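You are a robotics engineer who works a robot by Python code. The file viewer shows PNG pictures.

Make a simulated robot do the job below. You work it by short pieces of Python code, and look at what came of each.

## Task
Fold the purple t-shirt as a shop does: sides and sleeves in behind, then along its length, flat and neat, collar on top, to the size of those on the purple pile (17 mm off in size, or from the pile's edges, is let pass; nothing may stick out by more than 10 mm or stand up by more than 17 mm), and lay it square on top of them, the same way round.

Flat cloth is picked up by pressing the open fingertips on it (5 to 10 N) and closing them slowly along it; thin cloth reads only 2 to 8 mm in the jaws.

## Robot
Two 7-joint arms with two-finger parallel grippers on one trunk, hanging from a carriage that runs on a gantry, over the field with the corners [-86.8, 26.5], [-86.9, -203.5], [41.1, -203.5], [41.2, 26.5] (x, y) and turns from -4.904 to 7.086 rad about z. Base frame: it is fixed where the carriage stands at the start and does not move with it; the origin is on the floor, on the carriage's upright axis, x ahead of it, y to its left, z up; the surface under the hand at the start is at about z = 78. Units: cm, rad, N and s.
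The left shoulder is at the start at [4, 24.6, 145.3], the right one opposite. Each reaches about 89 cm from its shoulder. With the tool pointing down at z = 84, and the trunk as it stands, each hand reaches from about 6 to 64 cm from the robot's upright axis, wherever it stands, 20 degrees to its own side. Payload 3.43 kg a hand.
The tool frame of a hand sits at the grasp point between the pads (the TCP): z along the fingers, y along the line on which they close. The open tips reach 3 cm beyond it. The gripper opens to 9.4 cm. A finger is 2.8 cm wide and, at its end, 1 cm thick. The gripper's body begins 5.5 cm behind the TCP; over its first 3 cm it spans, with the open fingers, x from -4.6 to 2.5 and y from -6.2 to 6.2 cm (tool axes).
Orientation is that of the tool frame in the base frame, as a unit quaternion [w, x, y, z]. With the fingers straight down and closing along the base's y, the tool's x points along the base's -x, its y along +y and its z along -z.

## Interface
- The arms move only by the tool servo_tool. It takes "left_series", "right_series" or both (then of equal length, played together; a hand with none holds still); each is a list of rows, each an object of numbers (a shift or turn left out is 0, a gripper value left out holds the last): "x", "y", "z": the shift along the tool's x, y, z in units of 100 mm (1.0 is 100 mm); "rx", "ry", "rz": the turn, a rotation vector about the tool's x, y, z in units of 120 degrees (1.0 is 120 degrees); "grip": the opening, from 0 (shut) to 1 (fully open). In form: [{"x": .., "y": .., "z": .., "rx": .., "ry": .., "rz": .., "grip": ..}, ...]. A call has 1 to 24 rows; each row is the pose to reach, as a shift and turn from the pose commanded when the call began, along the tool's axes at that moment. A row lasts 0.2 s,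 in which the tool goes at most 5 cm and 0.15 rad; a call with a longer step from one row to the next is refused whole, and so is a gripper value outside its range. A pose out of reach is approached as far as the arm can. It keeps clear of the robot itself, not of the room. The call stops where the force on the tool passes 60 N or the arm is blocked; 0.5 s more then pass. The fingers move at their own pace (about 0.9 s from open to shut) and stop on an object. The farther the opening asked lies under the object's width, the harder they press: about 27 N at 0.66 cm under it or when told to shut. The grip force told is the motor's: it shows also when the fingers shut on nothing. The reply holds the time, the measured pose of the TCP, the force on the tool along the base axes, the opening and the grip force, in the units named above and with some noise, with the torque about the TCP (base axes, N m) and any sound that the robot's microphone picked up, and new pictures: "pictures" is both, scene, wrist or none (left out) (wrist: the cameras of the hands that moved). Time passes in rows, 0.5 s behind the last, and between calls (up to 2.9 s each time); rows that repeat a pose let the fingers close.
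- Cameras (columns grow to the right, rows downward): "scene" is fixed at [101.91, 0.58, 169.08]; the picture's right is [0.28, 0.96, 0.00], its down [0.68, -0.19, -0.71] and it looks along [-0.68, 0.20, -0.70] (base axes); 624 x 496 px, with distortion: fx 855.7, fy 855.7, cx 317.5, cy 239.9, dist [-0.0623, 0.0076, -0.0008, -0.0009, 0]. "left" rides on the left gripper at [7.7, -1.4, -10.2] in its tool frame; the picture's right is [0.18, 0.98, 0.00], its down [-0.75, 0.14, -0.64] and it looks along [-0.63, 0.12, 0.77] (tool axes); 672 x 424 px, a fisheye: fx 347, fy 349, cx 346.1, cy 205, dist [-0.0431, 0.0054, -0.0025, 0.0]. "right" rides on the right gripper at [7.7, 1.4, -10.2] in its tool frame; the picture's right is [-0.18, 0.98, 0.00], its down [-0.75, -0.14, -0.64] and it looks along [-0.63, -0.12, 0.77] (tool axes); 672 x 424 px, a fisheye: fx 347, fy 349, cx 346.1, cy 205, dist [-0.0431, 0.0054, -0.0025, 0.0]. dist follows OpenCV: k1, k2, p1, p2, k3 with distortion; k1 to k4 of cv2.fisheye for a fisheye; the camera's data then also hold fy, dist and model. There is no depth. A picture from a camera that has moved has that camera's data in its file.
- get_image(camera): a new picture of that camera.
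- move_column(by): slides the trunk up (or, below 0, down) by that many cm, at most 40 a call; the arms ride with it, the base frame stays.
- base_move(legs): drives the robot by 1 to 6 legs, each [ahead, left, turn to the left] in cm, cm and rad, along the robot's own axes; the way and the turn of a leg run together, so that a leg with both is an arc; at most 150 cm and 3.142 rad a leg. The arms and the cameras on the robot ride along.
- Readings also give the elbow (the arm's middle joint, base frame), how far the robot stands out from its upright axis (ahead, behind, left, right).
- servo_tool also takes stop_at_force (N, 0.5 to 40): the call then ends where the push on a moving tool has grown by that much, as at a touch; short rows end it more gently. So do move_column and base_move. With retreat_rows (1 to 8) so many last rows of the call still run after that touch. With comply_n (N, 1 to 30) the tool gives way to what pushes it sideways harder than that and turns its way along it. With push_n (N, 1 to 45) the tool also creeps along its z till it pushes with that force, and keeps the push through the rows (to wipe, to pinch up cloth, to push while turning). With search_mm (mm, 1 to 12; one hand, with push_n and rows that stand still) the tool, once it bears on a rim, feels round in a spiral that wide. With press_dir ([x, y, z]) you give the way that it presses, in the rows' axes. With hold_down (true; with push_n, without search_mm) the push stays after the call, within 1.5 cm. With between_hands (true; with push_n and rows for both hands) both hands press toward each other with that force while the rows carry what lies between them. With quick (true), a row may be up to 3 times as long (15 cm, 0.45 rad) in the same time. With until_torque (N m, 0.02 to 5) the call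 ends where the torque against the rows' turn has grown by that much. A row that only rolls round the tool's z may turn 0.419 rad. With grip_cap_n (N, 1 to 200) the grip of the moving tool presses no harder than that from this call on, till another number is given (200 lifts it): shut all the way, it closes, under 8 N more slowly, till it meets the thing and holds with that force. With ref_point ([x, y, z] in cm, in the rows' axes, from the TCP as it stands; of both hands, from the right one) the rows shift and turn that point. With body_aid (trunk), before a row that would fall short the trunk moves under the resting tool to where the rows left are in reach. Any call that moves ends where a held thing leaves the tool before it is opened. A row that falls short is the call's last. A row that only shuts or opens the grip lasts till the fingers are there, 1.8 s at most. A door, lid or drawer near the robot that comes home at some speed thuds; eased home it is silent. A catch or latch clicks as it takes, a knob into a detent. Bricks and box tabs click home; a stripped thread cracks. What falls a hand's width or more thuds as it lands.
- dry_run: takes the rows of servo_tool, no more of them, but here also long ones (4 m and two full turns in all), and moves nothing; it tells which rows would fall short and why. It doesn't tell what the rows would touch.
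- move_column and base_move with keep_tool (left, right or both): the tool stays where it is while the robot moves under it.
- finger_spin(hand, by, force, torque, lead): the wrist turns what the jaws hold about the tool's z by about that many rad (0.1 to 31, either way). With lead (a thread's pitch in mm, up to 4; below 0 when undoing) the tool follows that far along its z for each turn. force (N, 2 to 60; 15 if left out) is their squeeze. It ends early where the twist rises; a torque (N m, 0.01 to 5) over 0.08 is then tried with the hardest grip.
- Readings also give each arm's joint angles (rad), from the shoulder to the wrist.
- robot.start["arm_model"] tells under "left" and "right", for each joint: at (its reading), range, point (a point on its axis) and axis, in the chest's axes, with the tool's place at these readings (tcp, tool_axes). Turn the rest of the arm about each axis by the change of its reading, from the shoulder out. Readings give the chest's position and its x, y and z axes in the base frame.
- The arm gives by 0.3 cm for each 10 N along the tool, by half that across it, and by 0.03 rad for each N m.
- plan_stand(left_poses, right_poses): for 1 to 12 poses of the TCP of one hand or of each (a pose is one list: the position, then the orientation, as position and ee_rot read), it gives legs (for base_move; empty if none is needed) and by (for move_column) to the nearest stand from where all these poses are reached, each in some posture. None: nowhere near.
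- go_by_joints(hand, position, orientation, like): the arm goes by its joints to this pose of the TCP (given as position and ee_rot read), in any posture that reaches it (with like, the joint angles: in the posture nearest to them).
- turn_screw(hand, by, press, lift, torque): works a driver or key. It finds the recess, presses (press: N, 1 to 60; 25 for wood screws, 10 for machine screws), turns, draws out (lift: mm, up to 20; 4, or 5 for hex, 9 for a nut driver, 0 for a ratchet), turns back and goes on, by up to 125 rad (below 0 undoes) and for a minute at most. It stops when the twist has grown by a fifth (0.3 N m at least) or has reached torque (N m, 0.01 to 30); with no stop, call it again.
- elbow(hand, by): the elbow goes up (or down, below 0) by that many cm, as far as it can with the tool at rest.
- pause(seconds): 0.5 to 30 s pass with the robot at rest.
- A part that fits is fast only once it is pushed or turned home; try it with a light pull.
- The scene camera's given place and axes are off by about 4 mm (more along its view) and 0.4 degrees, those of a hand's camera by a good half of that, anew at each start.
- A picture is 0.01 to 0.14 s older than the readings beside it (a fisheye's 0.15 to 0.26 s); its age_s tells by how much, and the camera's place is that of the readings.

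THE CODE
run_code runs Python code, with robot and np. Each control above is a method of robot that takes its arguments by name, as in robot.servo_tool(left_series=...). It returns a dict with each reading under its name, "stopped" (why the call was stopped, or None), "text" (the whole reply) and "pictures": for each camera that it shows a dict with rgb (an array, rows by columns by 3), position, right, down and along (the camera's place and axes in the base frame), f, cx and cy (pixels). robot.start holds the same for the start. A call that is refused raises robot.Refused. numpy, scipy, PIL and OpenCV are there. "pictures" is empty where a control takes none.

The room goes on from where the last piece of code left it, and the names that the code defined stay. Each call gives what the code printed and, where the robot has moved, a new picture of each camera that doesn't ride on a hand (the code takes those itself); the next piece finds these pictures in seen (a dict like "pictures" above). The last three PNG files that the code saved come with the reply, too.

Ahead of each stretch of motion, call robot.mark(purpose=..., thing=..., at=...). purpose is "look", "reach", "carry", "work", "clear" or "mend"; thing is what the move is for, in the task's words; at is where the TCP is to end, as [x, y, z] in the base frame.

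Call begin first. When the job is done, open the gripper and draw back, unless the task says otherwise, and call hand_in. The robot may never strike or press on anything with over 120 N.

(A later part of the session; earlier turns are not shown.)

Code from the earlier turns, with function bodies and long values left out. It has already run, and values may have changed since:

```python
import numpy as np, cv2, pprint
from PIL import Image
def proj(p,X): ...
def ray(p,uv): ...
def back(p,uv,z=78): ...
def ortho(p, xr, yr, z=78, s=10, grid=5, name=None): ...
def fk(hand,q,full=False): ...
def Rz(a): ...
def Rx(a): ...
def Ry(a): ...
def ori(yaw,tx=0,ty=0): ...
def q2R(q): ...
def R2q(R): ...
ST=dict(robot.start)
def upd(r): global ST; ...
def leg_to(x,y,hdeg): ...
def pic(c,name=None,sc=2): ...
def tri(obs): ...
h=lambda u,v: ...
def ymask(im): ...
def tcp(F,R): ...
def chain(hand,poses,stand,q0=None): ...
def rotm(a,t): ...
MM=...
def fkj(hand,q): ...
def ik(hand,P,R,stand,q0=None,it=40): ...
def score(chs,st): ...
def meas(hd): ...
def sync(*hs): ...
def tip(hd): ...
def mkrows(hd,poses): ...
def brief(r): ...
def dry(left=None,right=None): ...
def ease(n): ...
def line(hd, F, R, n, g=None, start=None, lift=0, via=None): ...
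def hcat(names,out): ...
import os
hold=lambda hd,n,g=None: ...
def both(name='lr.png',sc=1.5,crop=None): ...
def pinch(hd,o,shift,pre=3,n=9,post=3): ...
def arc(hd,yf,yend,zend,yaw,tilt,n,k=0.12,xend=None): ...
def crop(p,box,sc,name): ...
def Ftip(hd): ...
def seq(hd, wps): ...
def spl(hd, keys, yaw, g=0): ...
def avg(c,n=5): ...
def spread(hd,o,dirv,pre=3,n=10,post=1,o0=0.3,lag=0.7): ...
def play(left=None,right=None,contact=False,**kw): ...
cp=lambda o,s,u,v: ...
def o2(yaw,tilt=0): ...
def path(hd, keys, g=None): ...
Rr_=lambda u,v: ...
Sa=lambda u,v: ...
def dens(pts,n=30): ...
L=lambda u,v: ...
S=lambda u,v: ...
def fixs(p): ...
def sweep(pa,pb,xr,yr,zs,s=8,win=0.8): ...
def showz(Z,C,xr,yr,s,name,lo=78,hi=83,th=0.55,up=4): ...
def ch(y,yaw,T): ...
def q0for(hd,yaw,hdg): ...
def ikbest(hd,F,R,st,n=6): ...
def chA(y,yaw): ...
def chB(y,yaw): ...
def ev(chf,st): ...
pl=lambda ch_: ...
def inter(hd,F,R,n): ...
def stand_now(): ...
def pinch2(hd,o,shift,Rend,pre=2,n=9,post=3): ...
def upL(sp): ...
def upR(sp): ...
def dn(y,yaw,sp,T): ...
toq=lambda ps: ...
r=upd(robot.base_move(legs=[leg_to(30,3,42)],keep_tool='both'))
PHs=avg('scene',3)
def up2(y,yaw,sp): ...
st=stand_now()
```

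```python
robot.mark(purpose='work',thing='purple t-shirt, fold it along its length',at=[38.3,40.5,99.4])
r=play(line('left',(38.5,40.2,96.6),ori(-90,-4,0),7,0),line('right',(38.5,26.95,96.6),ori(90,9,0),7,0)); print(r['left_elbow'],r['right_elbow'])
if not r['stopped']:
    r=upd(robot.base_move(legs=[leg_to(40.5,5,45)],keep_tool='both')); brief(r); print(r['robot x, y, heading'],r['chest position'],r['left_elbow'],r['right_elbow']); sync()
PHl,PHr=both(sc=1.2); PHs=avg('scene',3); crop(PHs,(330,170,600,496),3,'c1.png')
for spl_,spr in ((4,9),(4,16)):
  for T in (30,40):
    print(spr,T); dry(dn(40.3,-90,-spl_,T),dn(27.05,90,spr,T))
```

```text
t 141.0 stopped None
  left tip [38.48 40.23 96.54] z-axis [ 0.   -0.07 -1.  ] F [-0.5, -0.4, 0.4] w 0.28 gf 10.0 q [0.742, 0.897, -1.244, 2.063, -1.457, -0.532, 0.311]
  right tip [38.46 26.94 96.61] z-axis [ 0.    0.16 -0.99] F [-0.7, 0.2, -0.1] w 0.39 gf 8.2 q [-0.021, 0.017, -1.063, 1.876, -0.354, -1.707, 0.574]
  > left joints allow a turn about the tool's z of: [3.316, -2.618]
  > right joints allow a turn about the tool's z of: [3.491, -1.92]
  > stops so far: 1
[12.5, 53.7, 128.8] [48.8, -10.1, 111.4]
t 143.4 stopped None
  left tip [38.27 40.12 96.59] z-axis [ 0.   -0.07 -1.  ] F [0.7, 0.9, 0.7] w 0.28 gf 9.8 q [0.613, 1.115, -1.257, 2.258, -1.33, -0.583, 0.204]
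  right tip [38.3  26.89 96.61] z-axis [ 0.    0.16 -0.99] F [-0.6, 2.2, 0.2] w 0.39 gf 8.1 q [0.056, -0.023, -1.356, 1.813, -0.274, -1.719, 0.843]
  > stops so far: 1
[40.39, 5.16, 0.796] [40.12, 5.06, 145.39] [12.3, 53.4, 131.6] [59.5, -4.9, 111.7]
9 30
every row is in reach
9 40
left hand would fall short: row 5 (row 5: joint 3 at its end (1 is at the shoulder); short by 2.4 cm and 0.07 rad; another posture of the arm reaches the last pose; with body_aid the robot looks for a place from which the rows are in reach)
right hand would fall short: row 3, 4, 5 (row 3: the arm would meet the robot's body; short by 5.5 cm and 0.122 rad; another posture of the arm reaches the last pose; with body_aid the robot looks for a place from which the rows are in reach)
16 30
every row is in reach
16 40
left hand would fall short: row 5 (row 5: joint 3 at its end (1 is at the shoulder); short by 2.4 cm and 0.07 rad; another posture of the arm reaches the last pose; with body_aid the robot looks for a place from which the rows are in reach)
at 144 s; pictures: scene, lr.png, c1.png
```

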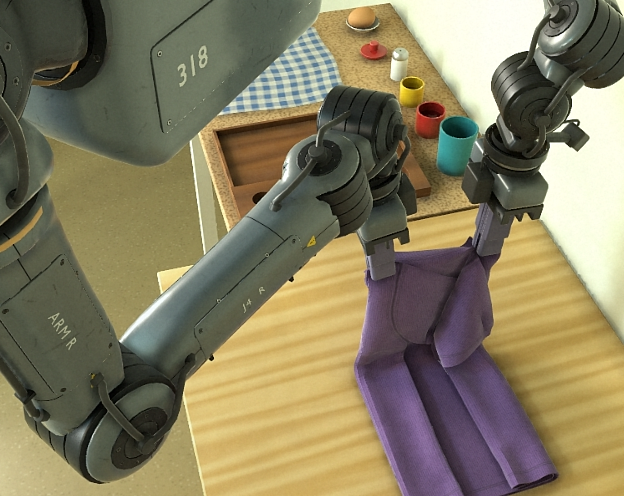

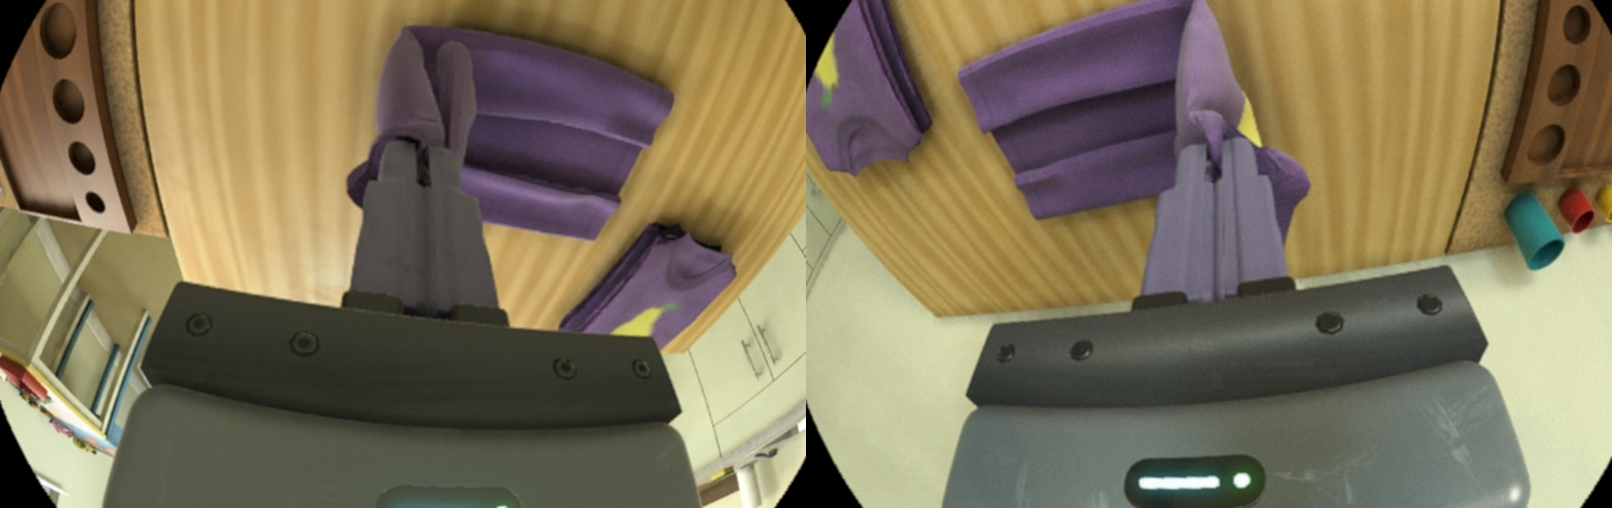

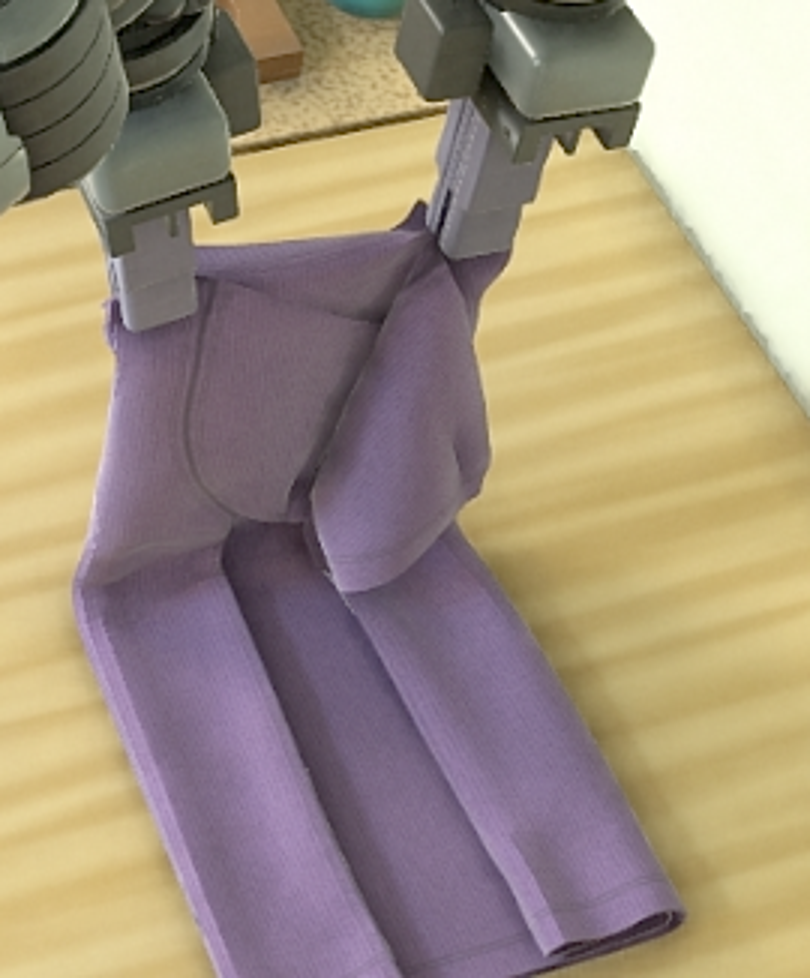

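```python
PHl=avg('left',5); PHr=avg('right',5); PHs=avg('scene',6)
crop(PHl,(280,0,480,200),6,'c1.png'); crop(PHs,(400,230,520,390),7,'c2.png'); crop(PHr,(220,0,440,220),5,'c3.png')
st=stand_now(); qq=np.array(ST['left_joint angles'])
for k in range(70):
    p,A,pts,J=fkj('left',qq); n=np.linalg.svd(J)[2][-1]
    if k==0: n=n*-np.sign(n[1])
    else: n=n*np.sign(n@n0)
    n0=n
    if k%7==0: print(qq,(pts@Rz(st[2]).T+[st[0],st[1],st[3]])[3])
    qq=qq+0.04*n
```

```text
[ 0.61  1.11 -1.26  2.26 -1.33 -0.58  0.2 ] [ 12.36  53.42 131.57]
[ 0.45  1.08 -1.05  2.25 -1.41 -0.61  0.19] [ 11.5   51.95 129.62]
[ 0.29  1.03 -0.85  2.24 -1.51 -0.64  0.17] [ 10.81  50.13 127.42]
[ 0.15  0.96 -0.66  2.23 -1.63 -0.68  0.16] [ 10.39  47.83 124.9 ]
[ 0.03  0.85 -0.48  2.22 -1.77 -0.73  0.15] [ 10.45  44.97 122.09]
[-0.05  0.72 -0.33  2.2  -1.93 -0.78  0.15] [ 11.27  41.66 119.18]
[-0.09  0.58 -0.19  2.19 -2.12 -0.84  0.17] [ 12.96  38.19 116.51]
[-0.1   0.43 -0.09  2.17 -2.32 -0.9   0.21] [ 15.41  34.89 114.35]
[-0.1   0.29  0.    2.15 -2.52 -0.95  0.28] [ 18.35  31.98 112.81]
[-0.09  0.17  0.07  2.13 -2.74 -0.98  0.38] [ 21.47  29.47 111.87]
at 144 s; pictures: c1.png, c2.png, c3.png
```

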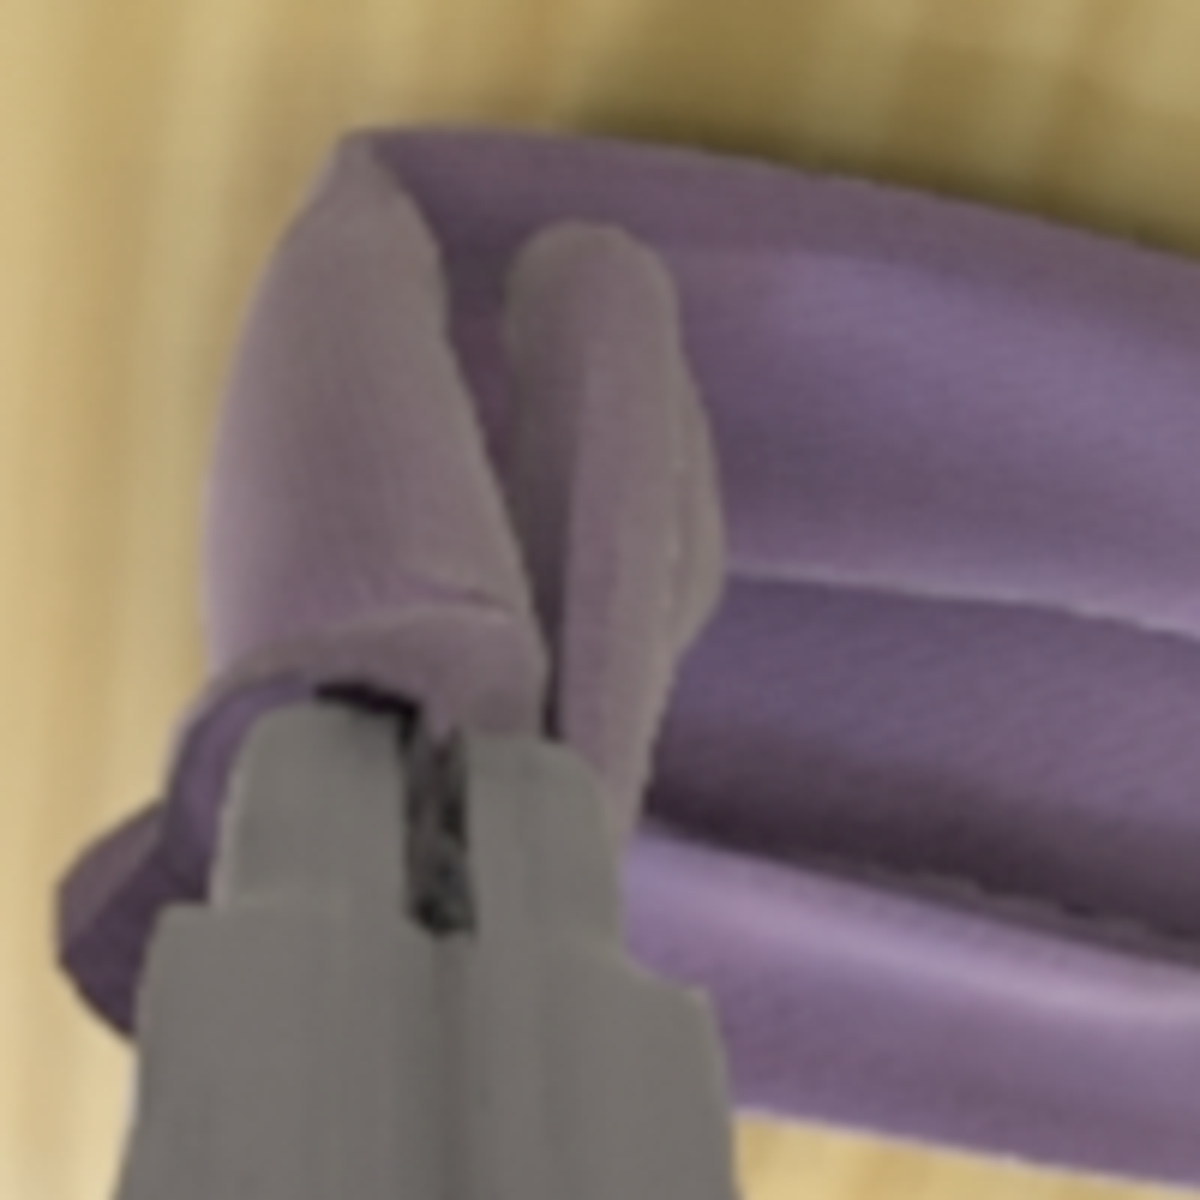

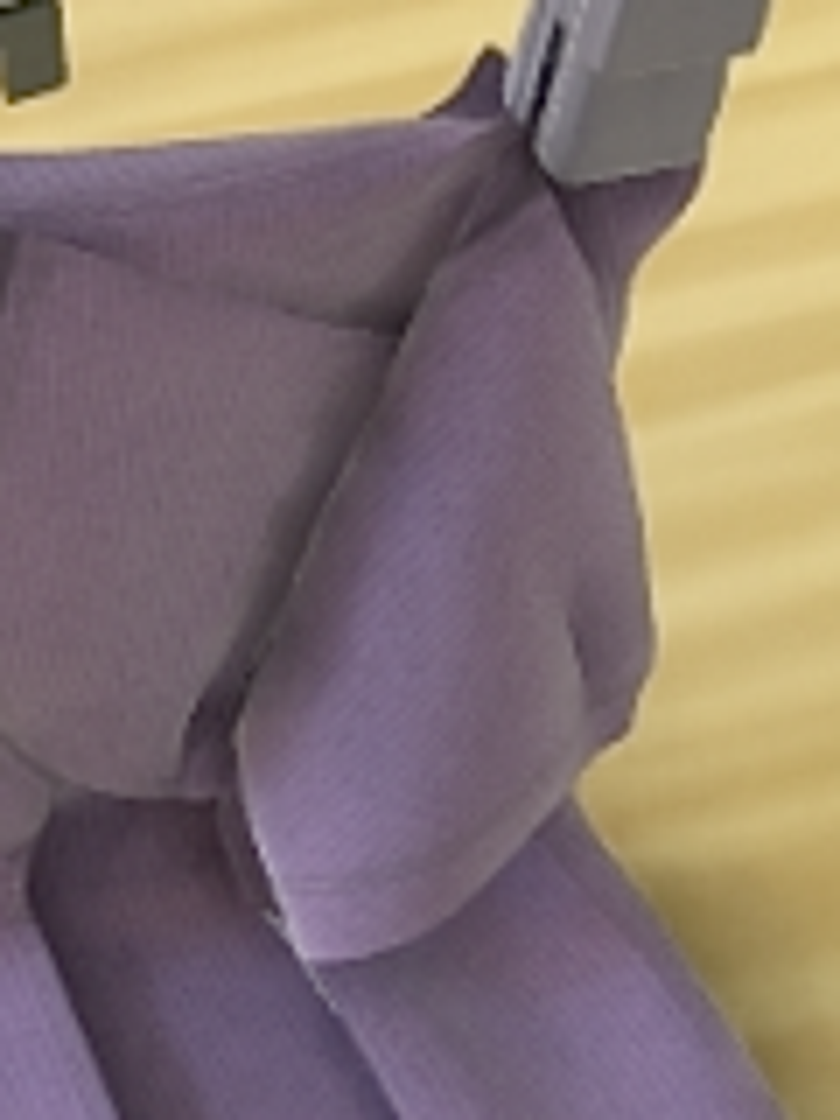

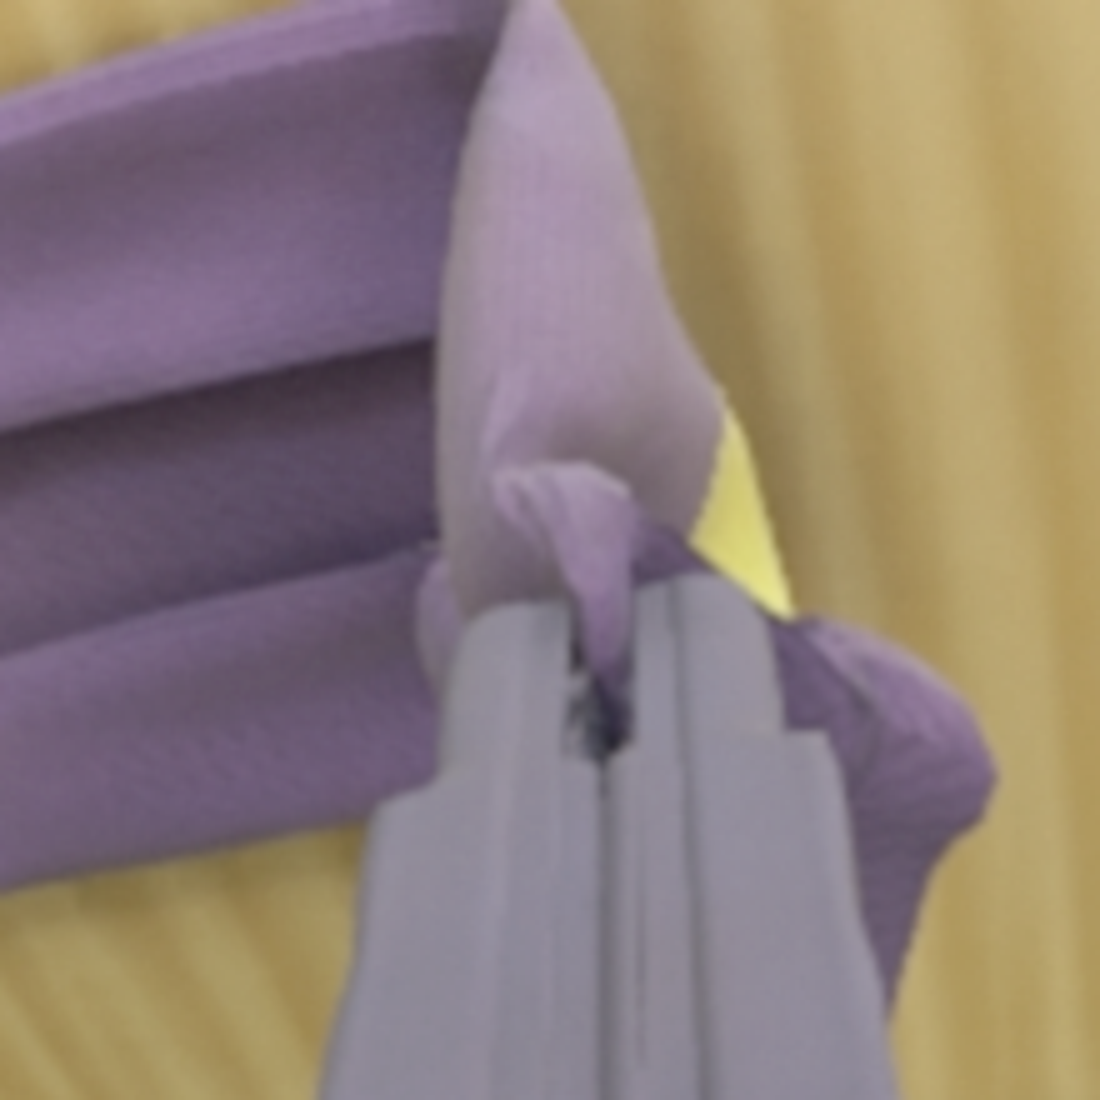

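```python
def manifold(hd,F,R,st,n=14):
    lo,hi=MM[hd]['rg'].T; rng=np.random.default_rng(1); out=[]
    x,y,h_,zc=st
    for k in range(n):
        q0=np.clip(np.array(ST[hd+'_joint angles'])+(rng.normal(size=7)*[.6,.5,.8,.4,.9,.5,1.2] if k else 0),lo+.05,hi-.05)
        q,e,a,pts=ik(hd,tcp(F,R),R,st,q0,it=30)
        if e>0.3 or a>1: continue
        for sgn in(1,-1):
            qq=q.copy(); n0=None
            for i in range(40):
                p,A,pts,J=fkj(hd,qq); nn=np.linalg.svd(J)[2][-1]
                nn=nn*sgn if n0 is None else nn*np.sign(nn@n0); n0=nn
                out.append((pts@Rz(h_).T+[x,y,zc])[3]); qq=qq+0.05*nn
                if (qq<lo).any() or (qq>hi).any(): break
    return np.array(out)
for st in [(40.5,0,45,145),(40.5,-2,45,139),(40.5,0,55,139),(40.5,-4,40,136)]:
    o=[]
    for F,R in [((38.3,40.2,96.6),ori(-90,-4,0)),((46,40.3,92),ori(-90,-2,14)),((52,40.3,86),ori(-90,0,24)),((56.7,40.3,81),ori(-90,0,33))]:
        m=manifold('left',F,R,st,5); o.append((round(m[:,1].min()),round(m[:,1].max())) if len(m) else None)
    print(st,o)
```

```text
(40.5, 0, 45, 145) [(46, 54), (51, 53), (44, 46), (29, 34)]
(40.5, -2, 45, 139) [(47, 51), (50, 52), (44, 47), (36, 36)]
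(40.5, 0, 55, 139) [(48, 51), (47, 50), (42, 44), None]
(40.5, -4, 40, 136) [(46, 48), (50, 51), (45, 48), (38, 40)]
at 144 s; pictures: none, as the robot has not moved
```

```python
robot.mark(purpose='work',thing='purple t-shirt, fold it along its length (stand clear of the wall)',at=[38.3,40.3,99.6])
r=upd(robot.base_move(legs=[leg_to(40.7,-2.5,42)],keep_tool='both')); brief(r); print(r['robot x, y, heading'],r['chest position'],r['left_elbow'],r['right_elbow']); sync()
for spl_,spr in ((2,9),(-6,14)):
  for T in (25,32):
    print(spl_,spr,T); dry(dn(40.3,-90,-spl_,T),dn(27.05,90,spr,T))
```

```text
t 145.5 stopped None
  left tip [38.25 40.07 96.58] z-axis [-0.   -0.07 -1.  ] F [1.7, -1.0, -0.4] w 0.28 gf 9.0 q [0.606, 1.208, -1.222, 2.21, -1.26, -0.508, 0.091]
  right tip [38.23 26.84 96.65] z-axis [ 0.    0.16 -0.99] F [0.4, 0.5, -0.7] w 0.39 gf 8.7 q [0.08, -0.124, -1.323, 1.689, -0.281, -1.698, 0.794]
  > stops so far: 1
  > cut short: leg 1
[40.22, 1.29, 0.761] [40.28, 1.2, 145.39] [11.9, 50.4, 133.8] [57.7, -6.3, 112.3]
2 9 25
right hand would fall short: row 4 (row 4: the arm would meet the robot's body; short by 6.3 cm and 0.087 rad; another posture of the arm reaches the last pose; with body_aid the robot looks for a place from which the rows are in reach)
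2 9 32
right hand would fall short: row 3, 4, 5 (row 3: the arm would meet the robot's body; short by 5.0 cm and 0.087 rad; another posture of the arm reaches the last pose; with body_aid the robot looks for a place from which the rows are in reach)
-6 14 25
every row is in reach
-6 14 32
every row is in reach
at 146 s; pictures: scene
```

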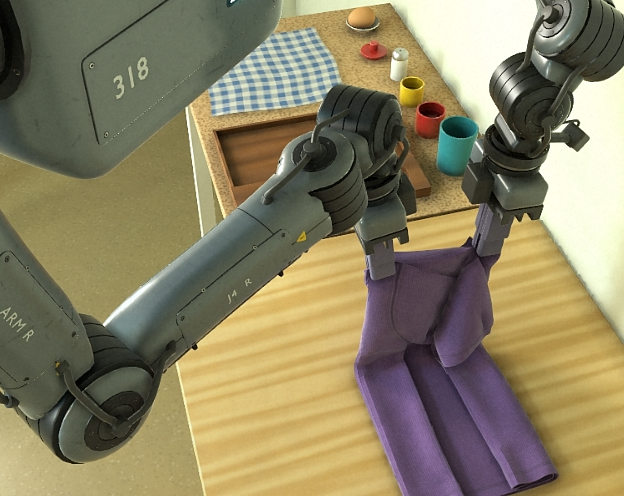

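```python
print('kink',back(fixs(PHs),[(356,366.5)],79), back(PHl,[cp((280,0),6,345,135)],79))
robot.mark(purpose='work',thing='purple t-shirt, fold it along its length',at=[47.3,40,94.5])
Lp=path('left',[(4,(42,40.25,95.9),ori(-90,4,7))],g=0); Rp=path('right',[(4,(42,27.0,95.9),ori(90,13,7))],g=0)
r=play(Lp,Rp); print(r['left_elbow'])
if not r['stopped'] and r['left_elbow'][1]<52:
    r=play(line('left',(46.3,40.3,91.9),ori(-90,6,14),5,0),line('right',(46.3,27.05,91.9),ori(90,14,14),5,0)); print(r['left_elbow'])
PIl,PIr=both(sc=1.2); PIs=avg('scene',3); crop(PIs,(330,200,624,496),3,'c1.png')
```

```text
kink [[38.19 24.5  79.  ]] [[36.86 41.24 79.  ]]
t 146.8 stopped None
  left tip [41.96 40.2  95.94] z-axis [-0.12  0.07 -0.99] F [-0.3, -0.5, -0.6] w 0.28 gf 9.7 q [0.979, 0.934, -1.611, 2.124, -1.45, -0.579, 0.449]
  right tip [41.95 26.98 95.86] z-axis [-0.12  0.22 -0.97] F [1.3, -0.3, -0.3] w 0.37 gf 7.6 q [-0.035, -0.033, -1.117, 1.798, -0.347, -1.562, 0.637]
  > left joints allow a turn about the tool's z of: [3.491, -2.443]
  > right joints allow a turn about the tool's z of: [3.491, -1.92]
  > stops so far: 1
[22.3, 53.1, 132.6]
at 147 s; pictures: scene, lr.png, c1.png
```

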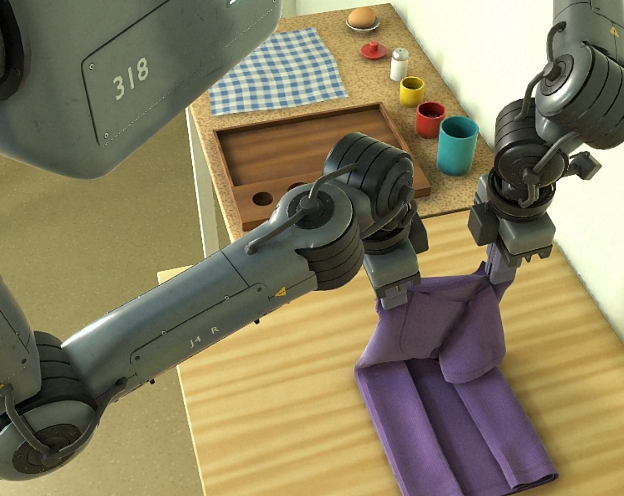

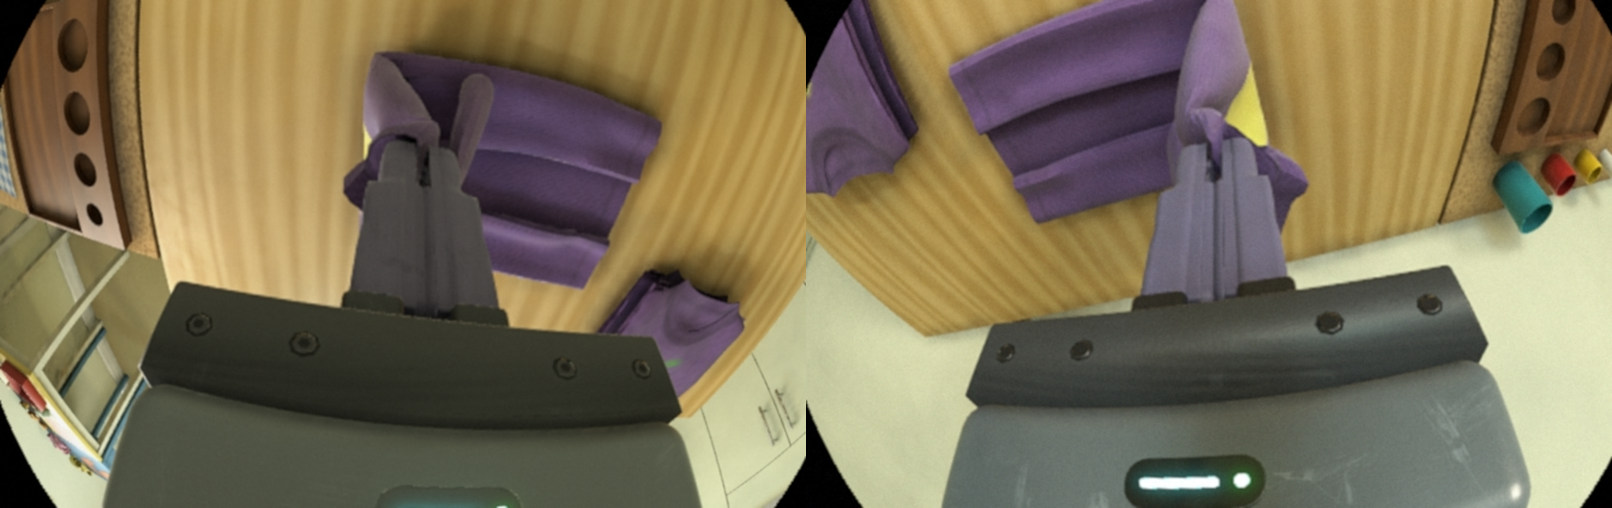

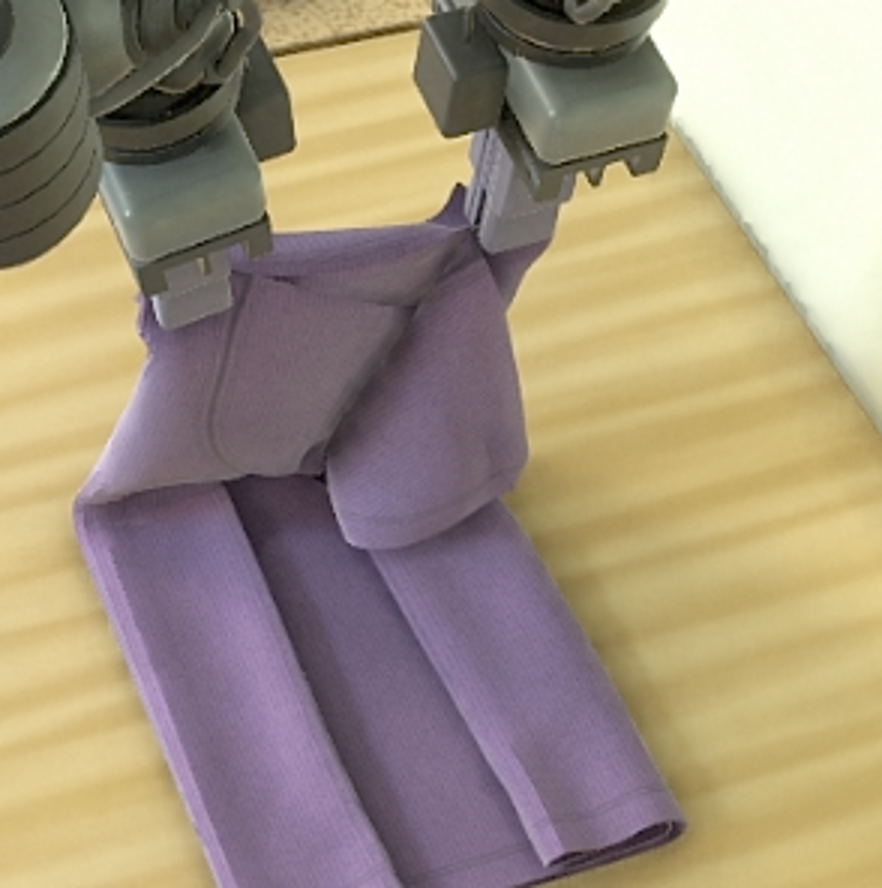

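```python
st=stand_now()
for F,R in [((42,40.3,98),ori(-90,6,7)),((46.3,40.3,94),ori(-90,8,14)),((46.3,40.3,92),ori(-90,8,14)),((50,40.3,89),ori(-90,8,20))]:
    m=manifold('left',F,R,st,4); print(F,(m[:,1].min().round(1),m[:,1].max().round(1)) if len(m) else None)
PIl=avg('left',3); PIr=avg('right',3)
ortho(PIl,(30,66),(22,46),z=79,s=20,grid=2,name='a.png'); ortho(PIr,(30,66),(22,46),z=79,s=20,grid=2,name='b.png'); hcat(['a.png','b.png'],'ab2.png'); os.remove('a.png'); os.remove('b.png')
ortho(fixs(PIs),(30,66),(20,46),z=79,s=24,grid=2,name='o_s.png');
```

```text
(42, 40.3, 98) (np.float64(54.2), np.float64(55.5))
(46.3, 40.3, 94) (np.float64(51.0), np.float64(53.4))
(46.3, 40.3, 92) (np.float64(50.7), np.float64(52.9))
(50, 40.3, 89) (np.float64(47.2), np.float64(49.8))
at 148 s; pictures: ab2.png, o_s.png
```

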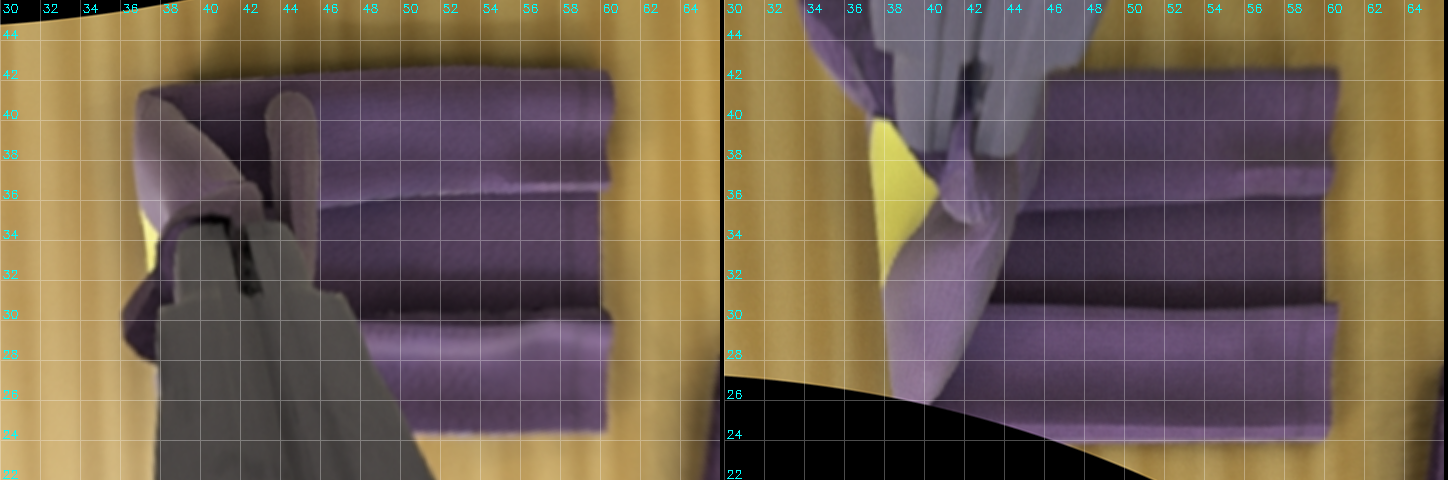

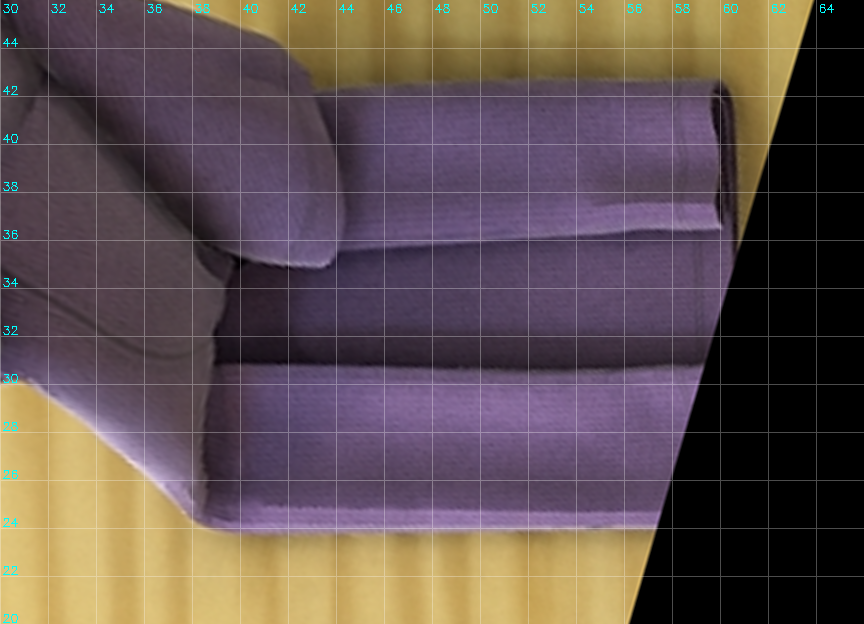

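```python
for F,R in [((44,40.3,96.3),ori(-90,10,9)),((46,40.3,96.3),ori(-90,13,11)),((48.5,40.3,95.5),ori(-90,14,13)),((52,40.3,92.5),ori(-90,12,18))]:
    m=manifold('left',F,R,st,4); print(F,(m[:,1].min().round(1),m[:,1].max().round(1)) if len(m) else None)
Lp=path('left',[(2,(44,40.25,96.3),ori(-90,10,9)),(4,(46,40.3,96.3),ori(-90,13,11)),(7,(48.5,40.3,95.5),ori(-90,14,13))],g=0)
Rp=path('right',[(2,(44,27,96.2),ori(90,16,9)),(4,(46,27.05,96.1),ori(90,18,11)),(7,(48.5,27.05,95.3),ori(90,19,13))],g=0)
dry(Lp,Rp)
```

```text
(44, 40.3, 96.3) (np.float64(52.8), np.float64(54.6))
(46, 40.3, 96.3) (np.float64(50.7), np.float64(53.6))
(48.5, 40.3, 95.5) (np.float64(48.5), np.float64(52.3))
(52, 40.3, 92.5) (np.float64(45.8), np.float64(49.9))
every row is in reach
at 148 s; pictures: scene
```

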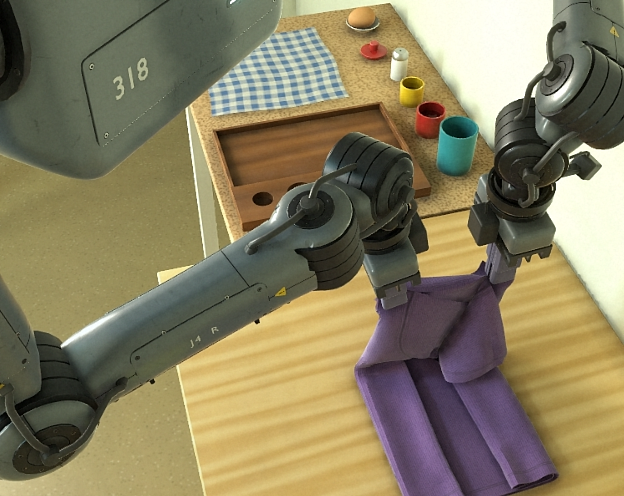

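```python
Lp=path('left',[(2,(43.7,40.25,95.6),ori(-90,13,8)),(4,(46,40.3,95.6),ori(-90,16,10)),(8,(48.8,40.3,95.3),ori(-90,15,13))],g=0)
Rp=path('right',[(2,(43.7,27,95.6),ori(90,17,8)),(4,(46,27.05,95.6),ori(90,19,10)),(8,(48.8,27.05,95.1),ori(90,19,13))],g=0)
print(manifold('left',(43.7,40.25,95.6),ori(-90,13,8),st,4)[:,1].max())
dry(Lp,Rp); r=play(Lp,Rp); print(r['left_elbow'])
def look3(xr=(30,68),yr=(20,46),z=79):
    global Pl,Pr,Ps
    Pl=avg('left',2); Pr=avg('right',2); Ps=avg('scene',2)
    ortho(Pl,xr,yr,z=z,s=19,grid=2,name='a.png'); ortho(Pr,xr,yr,z=z,s=19,grid=2,name='b.png'); hcat(['a.png','b.png'],'ab2.png'); os.remove('a.png'); os.remove('b.png')
    Image.fromarray(np.hstack([cv2.resize(p['rgb'][:290,60:612],None,fx=1.4,fy=1.4,interpolation=cv2.INTER_CUBIC) for p in(Pl,Pr)])).save('lr.png')
    crop(Ps,(330,230,624,496),3,'c1.png')
look3()
```

```text
54.2517506871753
every row is in reach
t 150.3 stopped None
  left tip [48.85 40.31 95.3 ] z-axis [-0.22  0.25 -0.94] F [-0.6, -0.3, 0.2] w 0.28 gf 9.0 q [1.391, 0.442, -2.136, 1.927, -1.377, -0.401, 0.834]
  right tip [48.81 27.06 95.13] z-axis [-0.22  0.32 -0.92] F [0.6, 0.3, -3.9] w 0.36 gf 7.9 q [-0.23, -0.045, -0.726, 1.881, -0.559, -1.417, 0.393]
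  > left joints allow a turn about the tool's z of: [3.84, -2.094]
  > right joints allow a turn about the tool's z of: [2.443, -2.967]
  > stops so far: 1
[40.4, 51.9, 138.1]
at 150 s; pictures: scene, ab2.png, lr.png, c1.png
```

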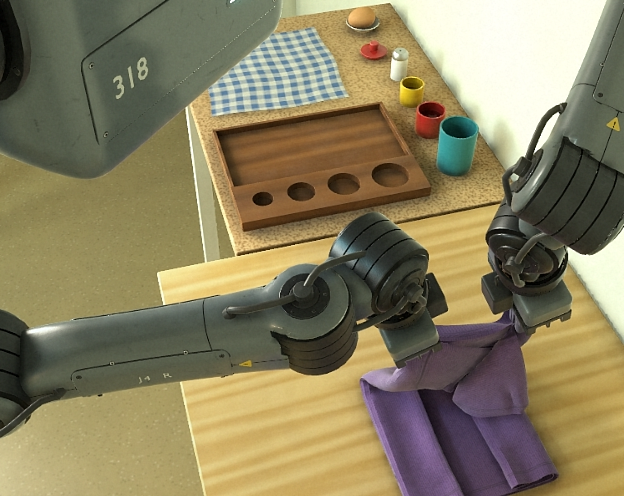

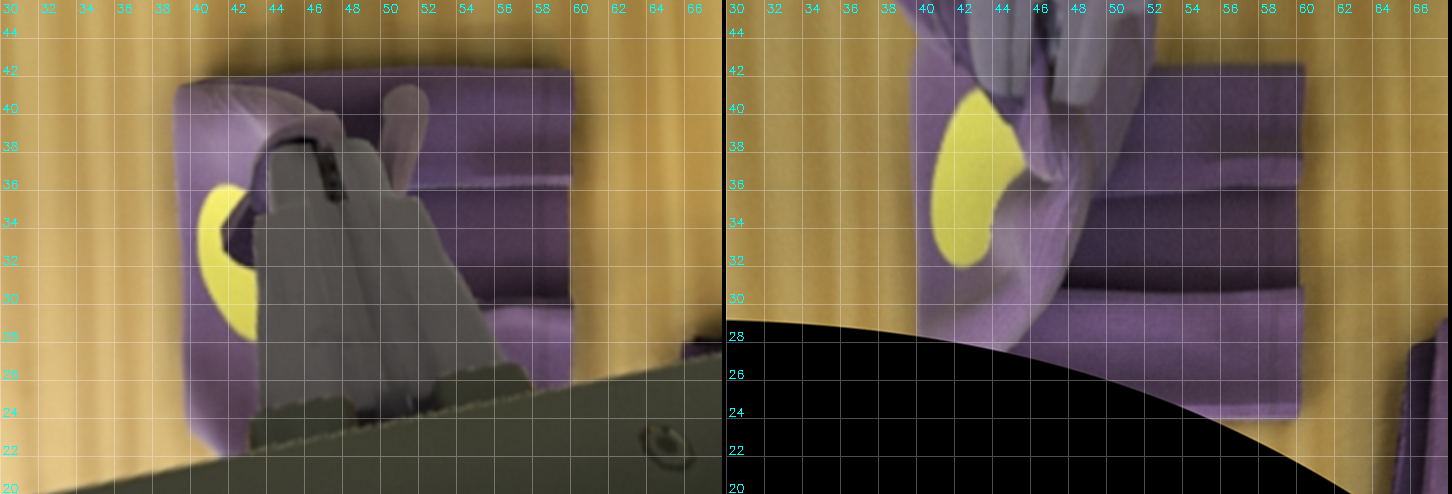

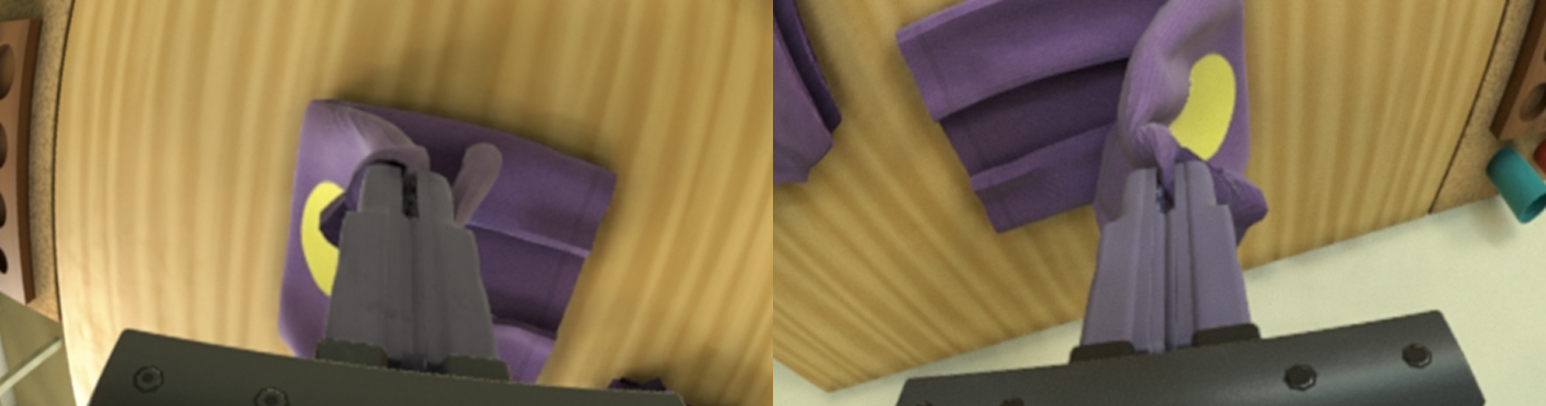

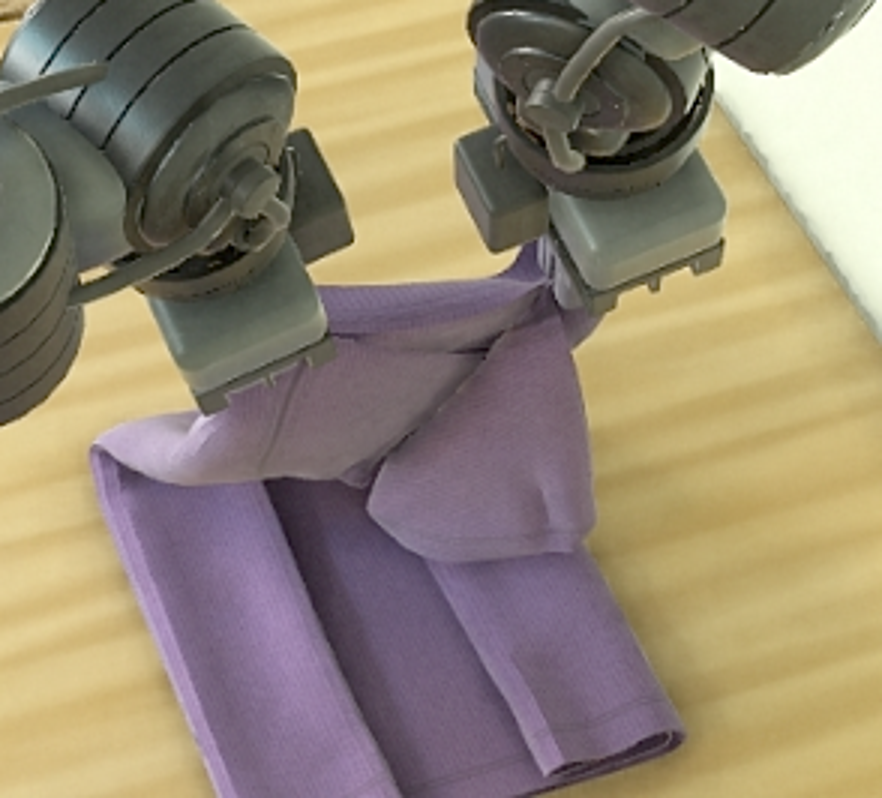

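```python
S_=fixs(Ps)
for nm,uv in [('sleeve bottom',(420,560)),('sleeve left',(367,505)),('sleeve right',(590,540)),('near kink',(92,450))]:
    u=cp((330,230),3,*uv); print(nm,[back(S_,[u],z)[0].round(1).tolist() for z in (79,80,81,82,83,84,86)])
print('left cam sleeve loop',[back(Pl,[(60+488/1.4,143/1.4)],z)[0].round(1).tolist() for z in (80,82,84,86)])
print('far kink',[back(Pl,[(60+310/1.4,101/1.4)],z)[0].round(1).tolist() for z in (79,80,81,82)])
print('near kink from left',[back(Pl,[(60+280/1.4,330/1.4)],z)[0].round(1).tolist() for z in (79,80,81,82)])
```

```text
sleeve bottom [[49.5, 35.7, 79.0], [50.1, 35.4, 80.0], [50.6, 35.0, 81.0], [51.2, 34.6, 82.0], [51.8, 34.2, 83.0], [52.4, 33.8, 84.0], [53.6, 33.0, 86.0]]
sleeve left [[46.3, 34.7, 79.0], [46.9, 34.3, 80.0], [47.5, 33.9, 81.0], [48.1, 33.5, 82.0], [48.8, 33.2, 83.0], [49.4, 32.8, 84.0], [50.6, 32.1, 86.0]]
sleeve right [[50.6, 43.0, 79.0], [51.1, 42.5, 80.0], [51.7, 42.1, 81.0], [52.3, 41.6, 82.0], [52.9, 41.1, 83.0], [53.4, 40.7, 84.0], [54.6, 39.7, 86.0]]
near kink [[40.3, 24.4, 79.0], [41.0, 24.1, 80.0], [41.7, 23.9, 81.0], [42.4, 23.6, 82.0], [43.1, 23.4, 83.0], [43.8, 23.1, 84.0], [45.1, 22.6, 86.0]]
left cam sleeve loop [[51.3, 41.6, 80.0], [51.3, 41.8, 82.0], [51.2, 42.0, 84.0], [51.1, 42.2, 86.0]]
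far kink [[39.4, 41.4, 79.0], [39.7, 41.5, 80.0], [40.1, 41.6, 81.0], [40.4, 41.7, 82.0]]
near kink from left [[40.0, 23.8, 79.0], [40.3, 24.5, 80.0], [40.7, 25.2, 81.0], [41.0, 25.8, 82.0]]
at 150 s; pictures: none, as the robot has not moved
```

```python
def downs(T,le,re):
    Lp=path('left',[(4,(45.8,40.3,93.2),ori(-90,15,13)),(7,(46.8,40.3,90.6),ori(-90,14,15)),(13,(51.8,40.35,85.6),ori(-90,(14+le)/2,(15+T)/2+1)),(19,(56.0,40.4,82.0),ori(-90,le,T))],g=0)
    Rp=path('right',[(4,(46.2,27.05,93.2),ori(90,19,13)),(7,(47.2,27.05,90.6),ori(90,18,15)),(13,(52.1,27.1,85.6),ori(90,(18+re)/2+1,(15+T)/2+1)),(19,(56.4,27.15,81.8),ori(90,re,T))],g=0)
    return Lp,Rp
for T,le,re in [(42,4,8),(38,4,8),(34,4,8),(38,10,12),(30,4,8)]:
    print(T,le,re); dry(*downs(T,le,re))
print(manifold('left',(45.8,40.3,93.2),ori(-90,15,13),st,4)[:,1].max())
```

```text
42 4 8
left hand would fall short: row 18, 19 (row 18: joint 3 at its end (1 is at the shoulder); short by 0.9 cm and 0.035 rad; another posture of the arm reaches the last pose; with body_aid the robot looks for a place from which the rows are in reach)
38 4 8
left hand would fall short: row 19 (row 19: joint 3 at its end (1 is at the shoulder); short by 0.9 cm and 0.035 rad; another posture of the arm reaches the last pose; with body_aid the robot looks for a place from which the rows are in reach)
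34 4 8
every row is in reach
38 10 12
left hand would fall short: row 19 (row 19: joint 3 at its end (1 is at the shoulder); short by 0.8 cm and 0.035 rad; another posture of the arm reaches the last pose; with body_aid the robot looks for a place from which the rows are in reach)
30 4 8
every row is in reach
52.39563144842085
at 151 s; pictures: scene
```

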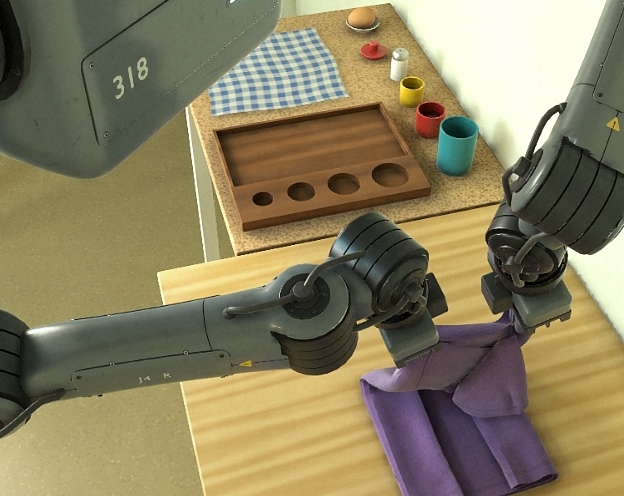

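```python
Lp,Rp=downs(33,4,8)
robot.mark(purpose='work',thing='purple t-shirt, fold it along its length',at=[float(v) for v in Lp[-1][0]])
r=play(Lp,Rp); print(r['left_elbow']); look3(xr=(32,70),z=80)
```

```text
t 155.9 stopped None
  left tip [55.91 40.45 82.01] z-axis [-0.55  0.06 -0.84] F [0.2, 0.7, 0.6] w 0.28 gf 9.2 q [1.025, -0.173, -2.356, 0.534, -1.347, 0.257, 0.145]
  right tip [56.33 27.23 81.81] z-axis [-0.55  0.12 -0.83] F [0.3, -0.2, -1.3] w 0.35 gf 7.2 q [0.164, -0.145, -0.279, 1.018, -1.248, -1.066, 0.614]
  > left joints allow a turn about the tool's z of: [3.316, -3.316]
  > right joints allow a turn about the tool's z of: [0.175, -5.236]
  > stops so far: 1
[51.3, 34.6, 126.3]
at 156 s; pictures: scene, ab2.png, lr.png, c1.png
```

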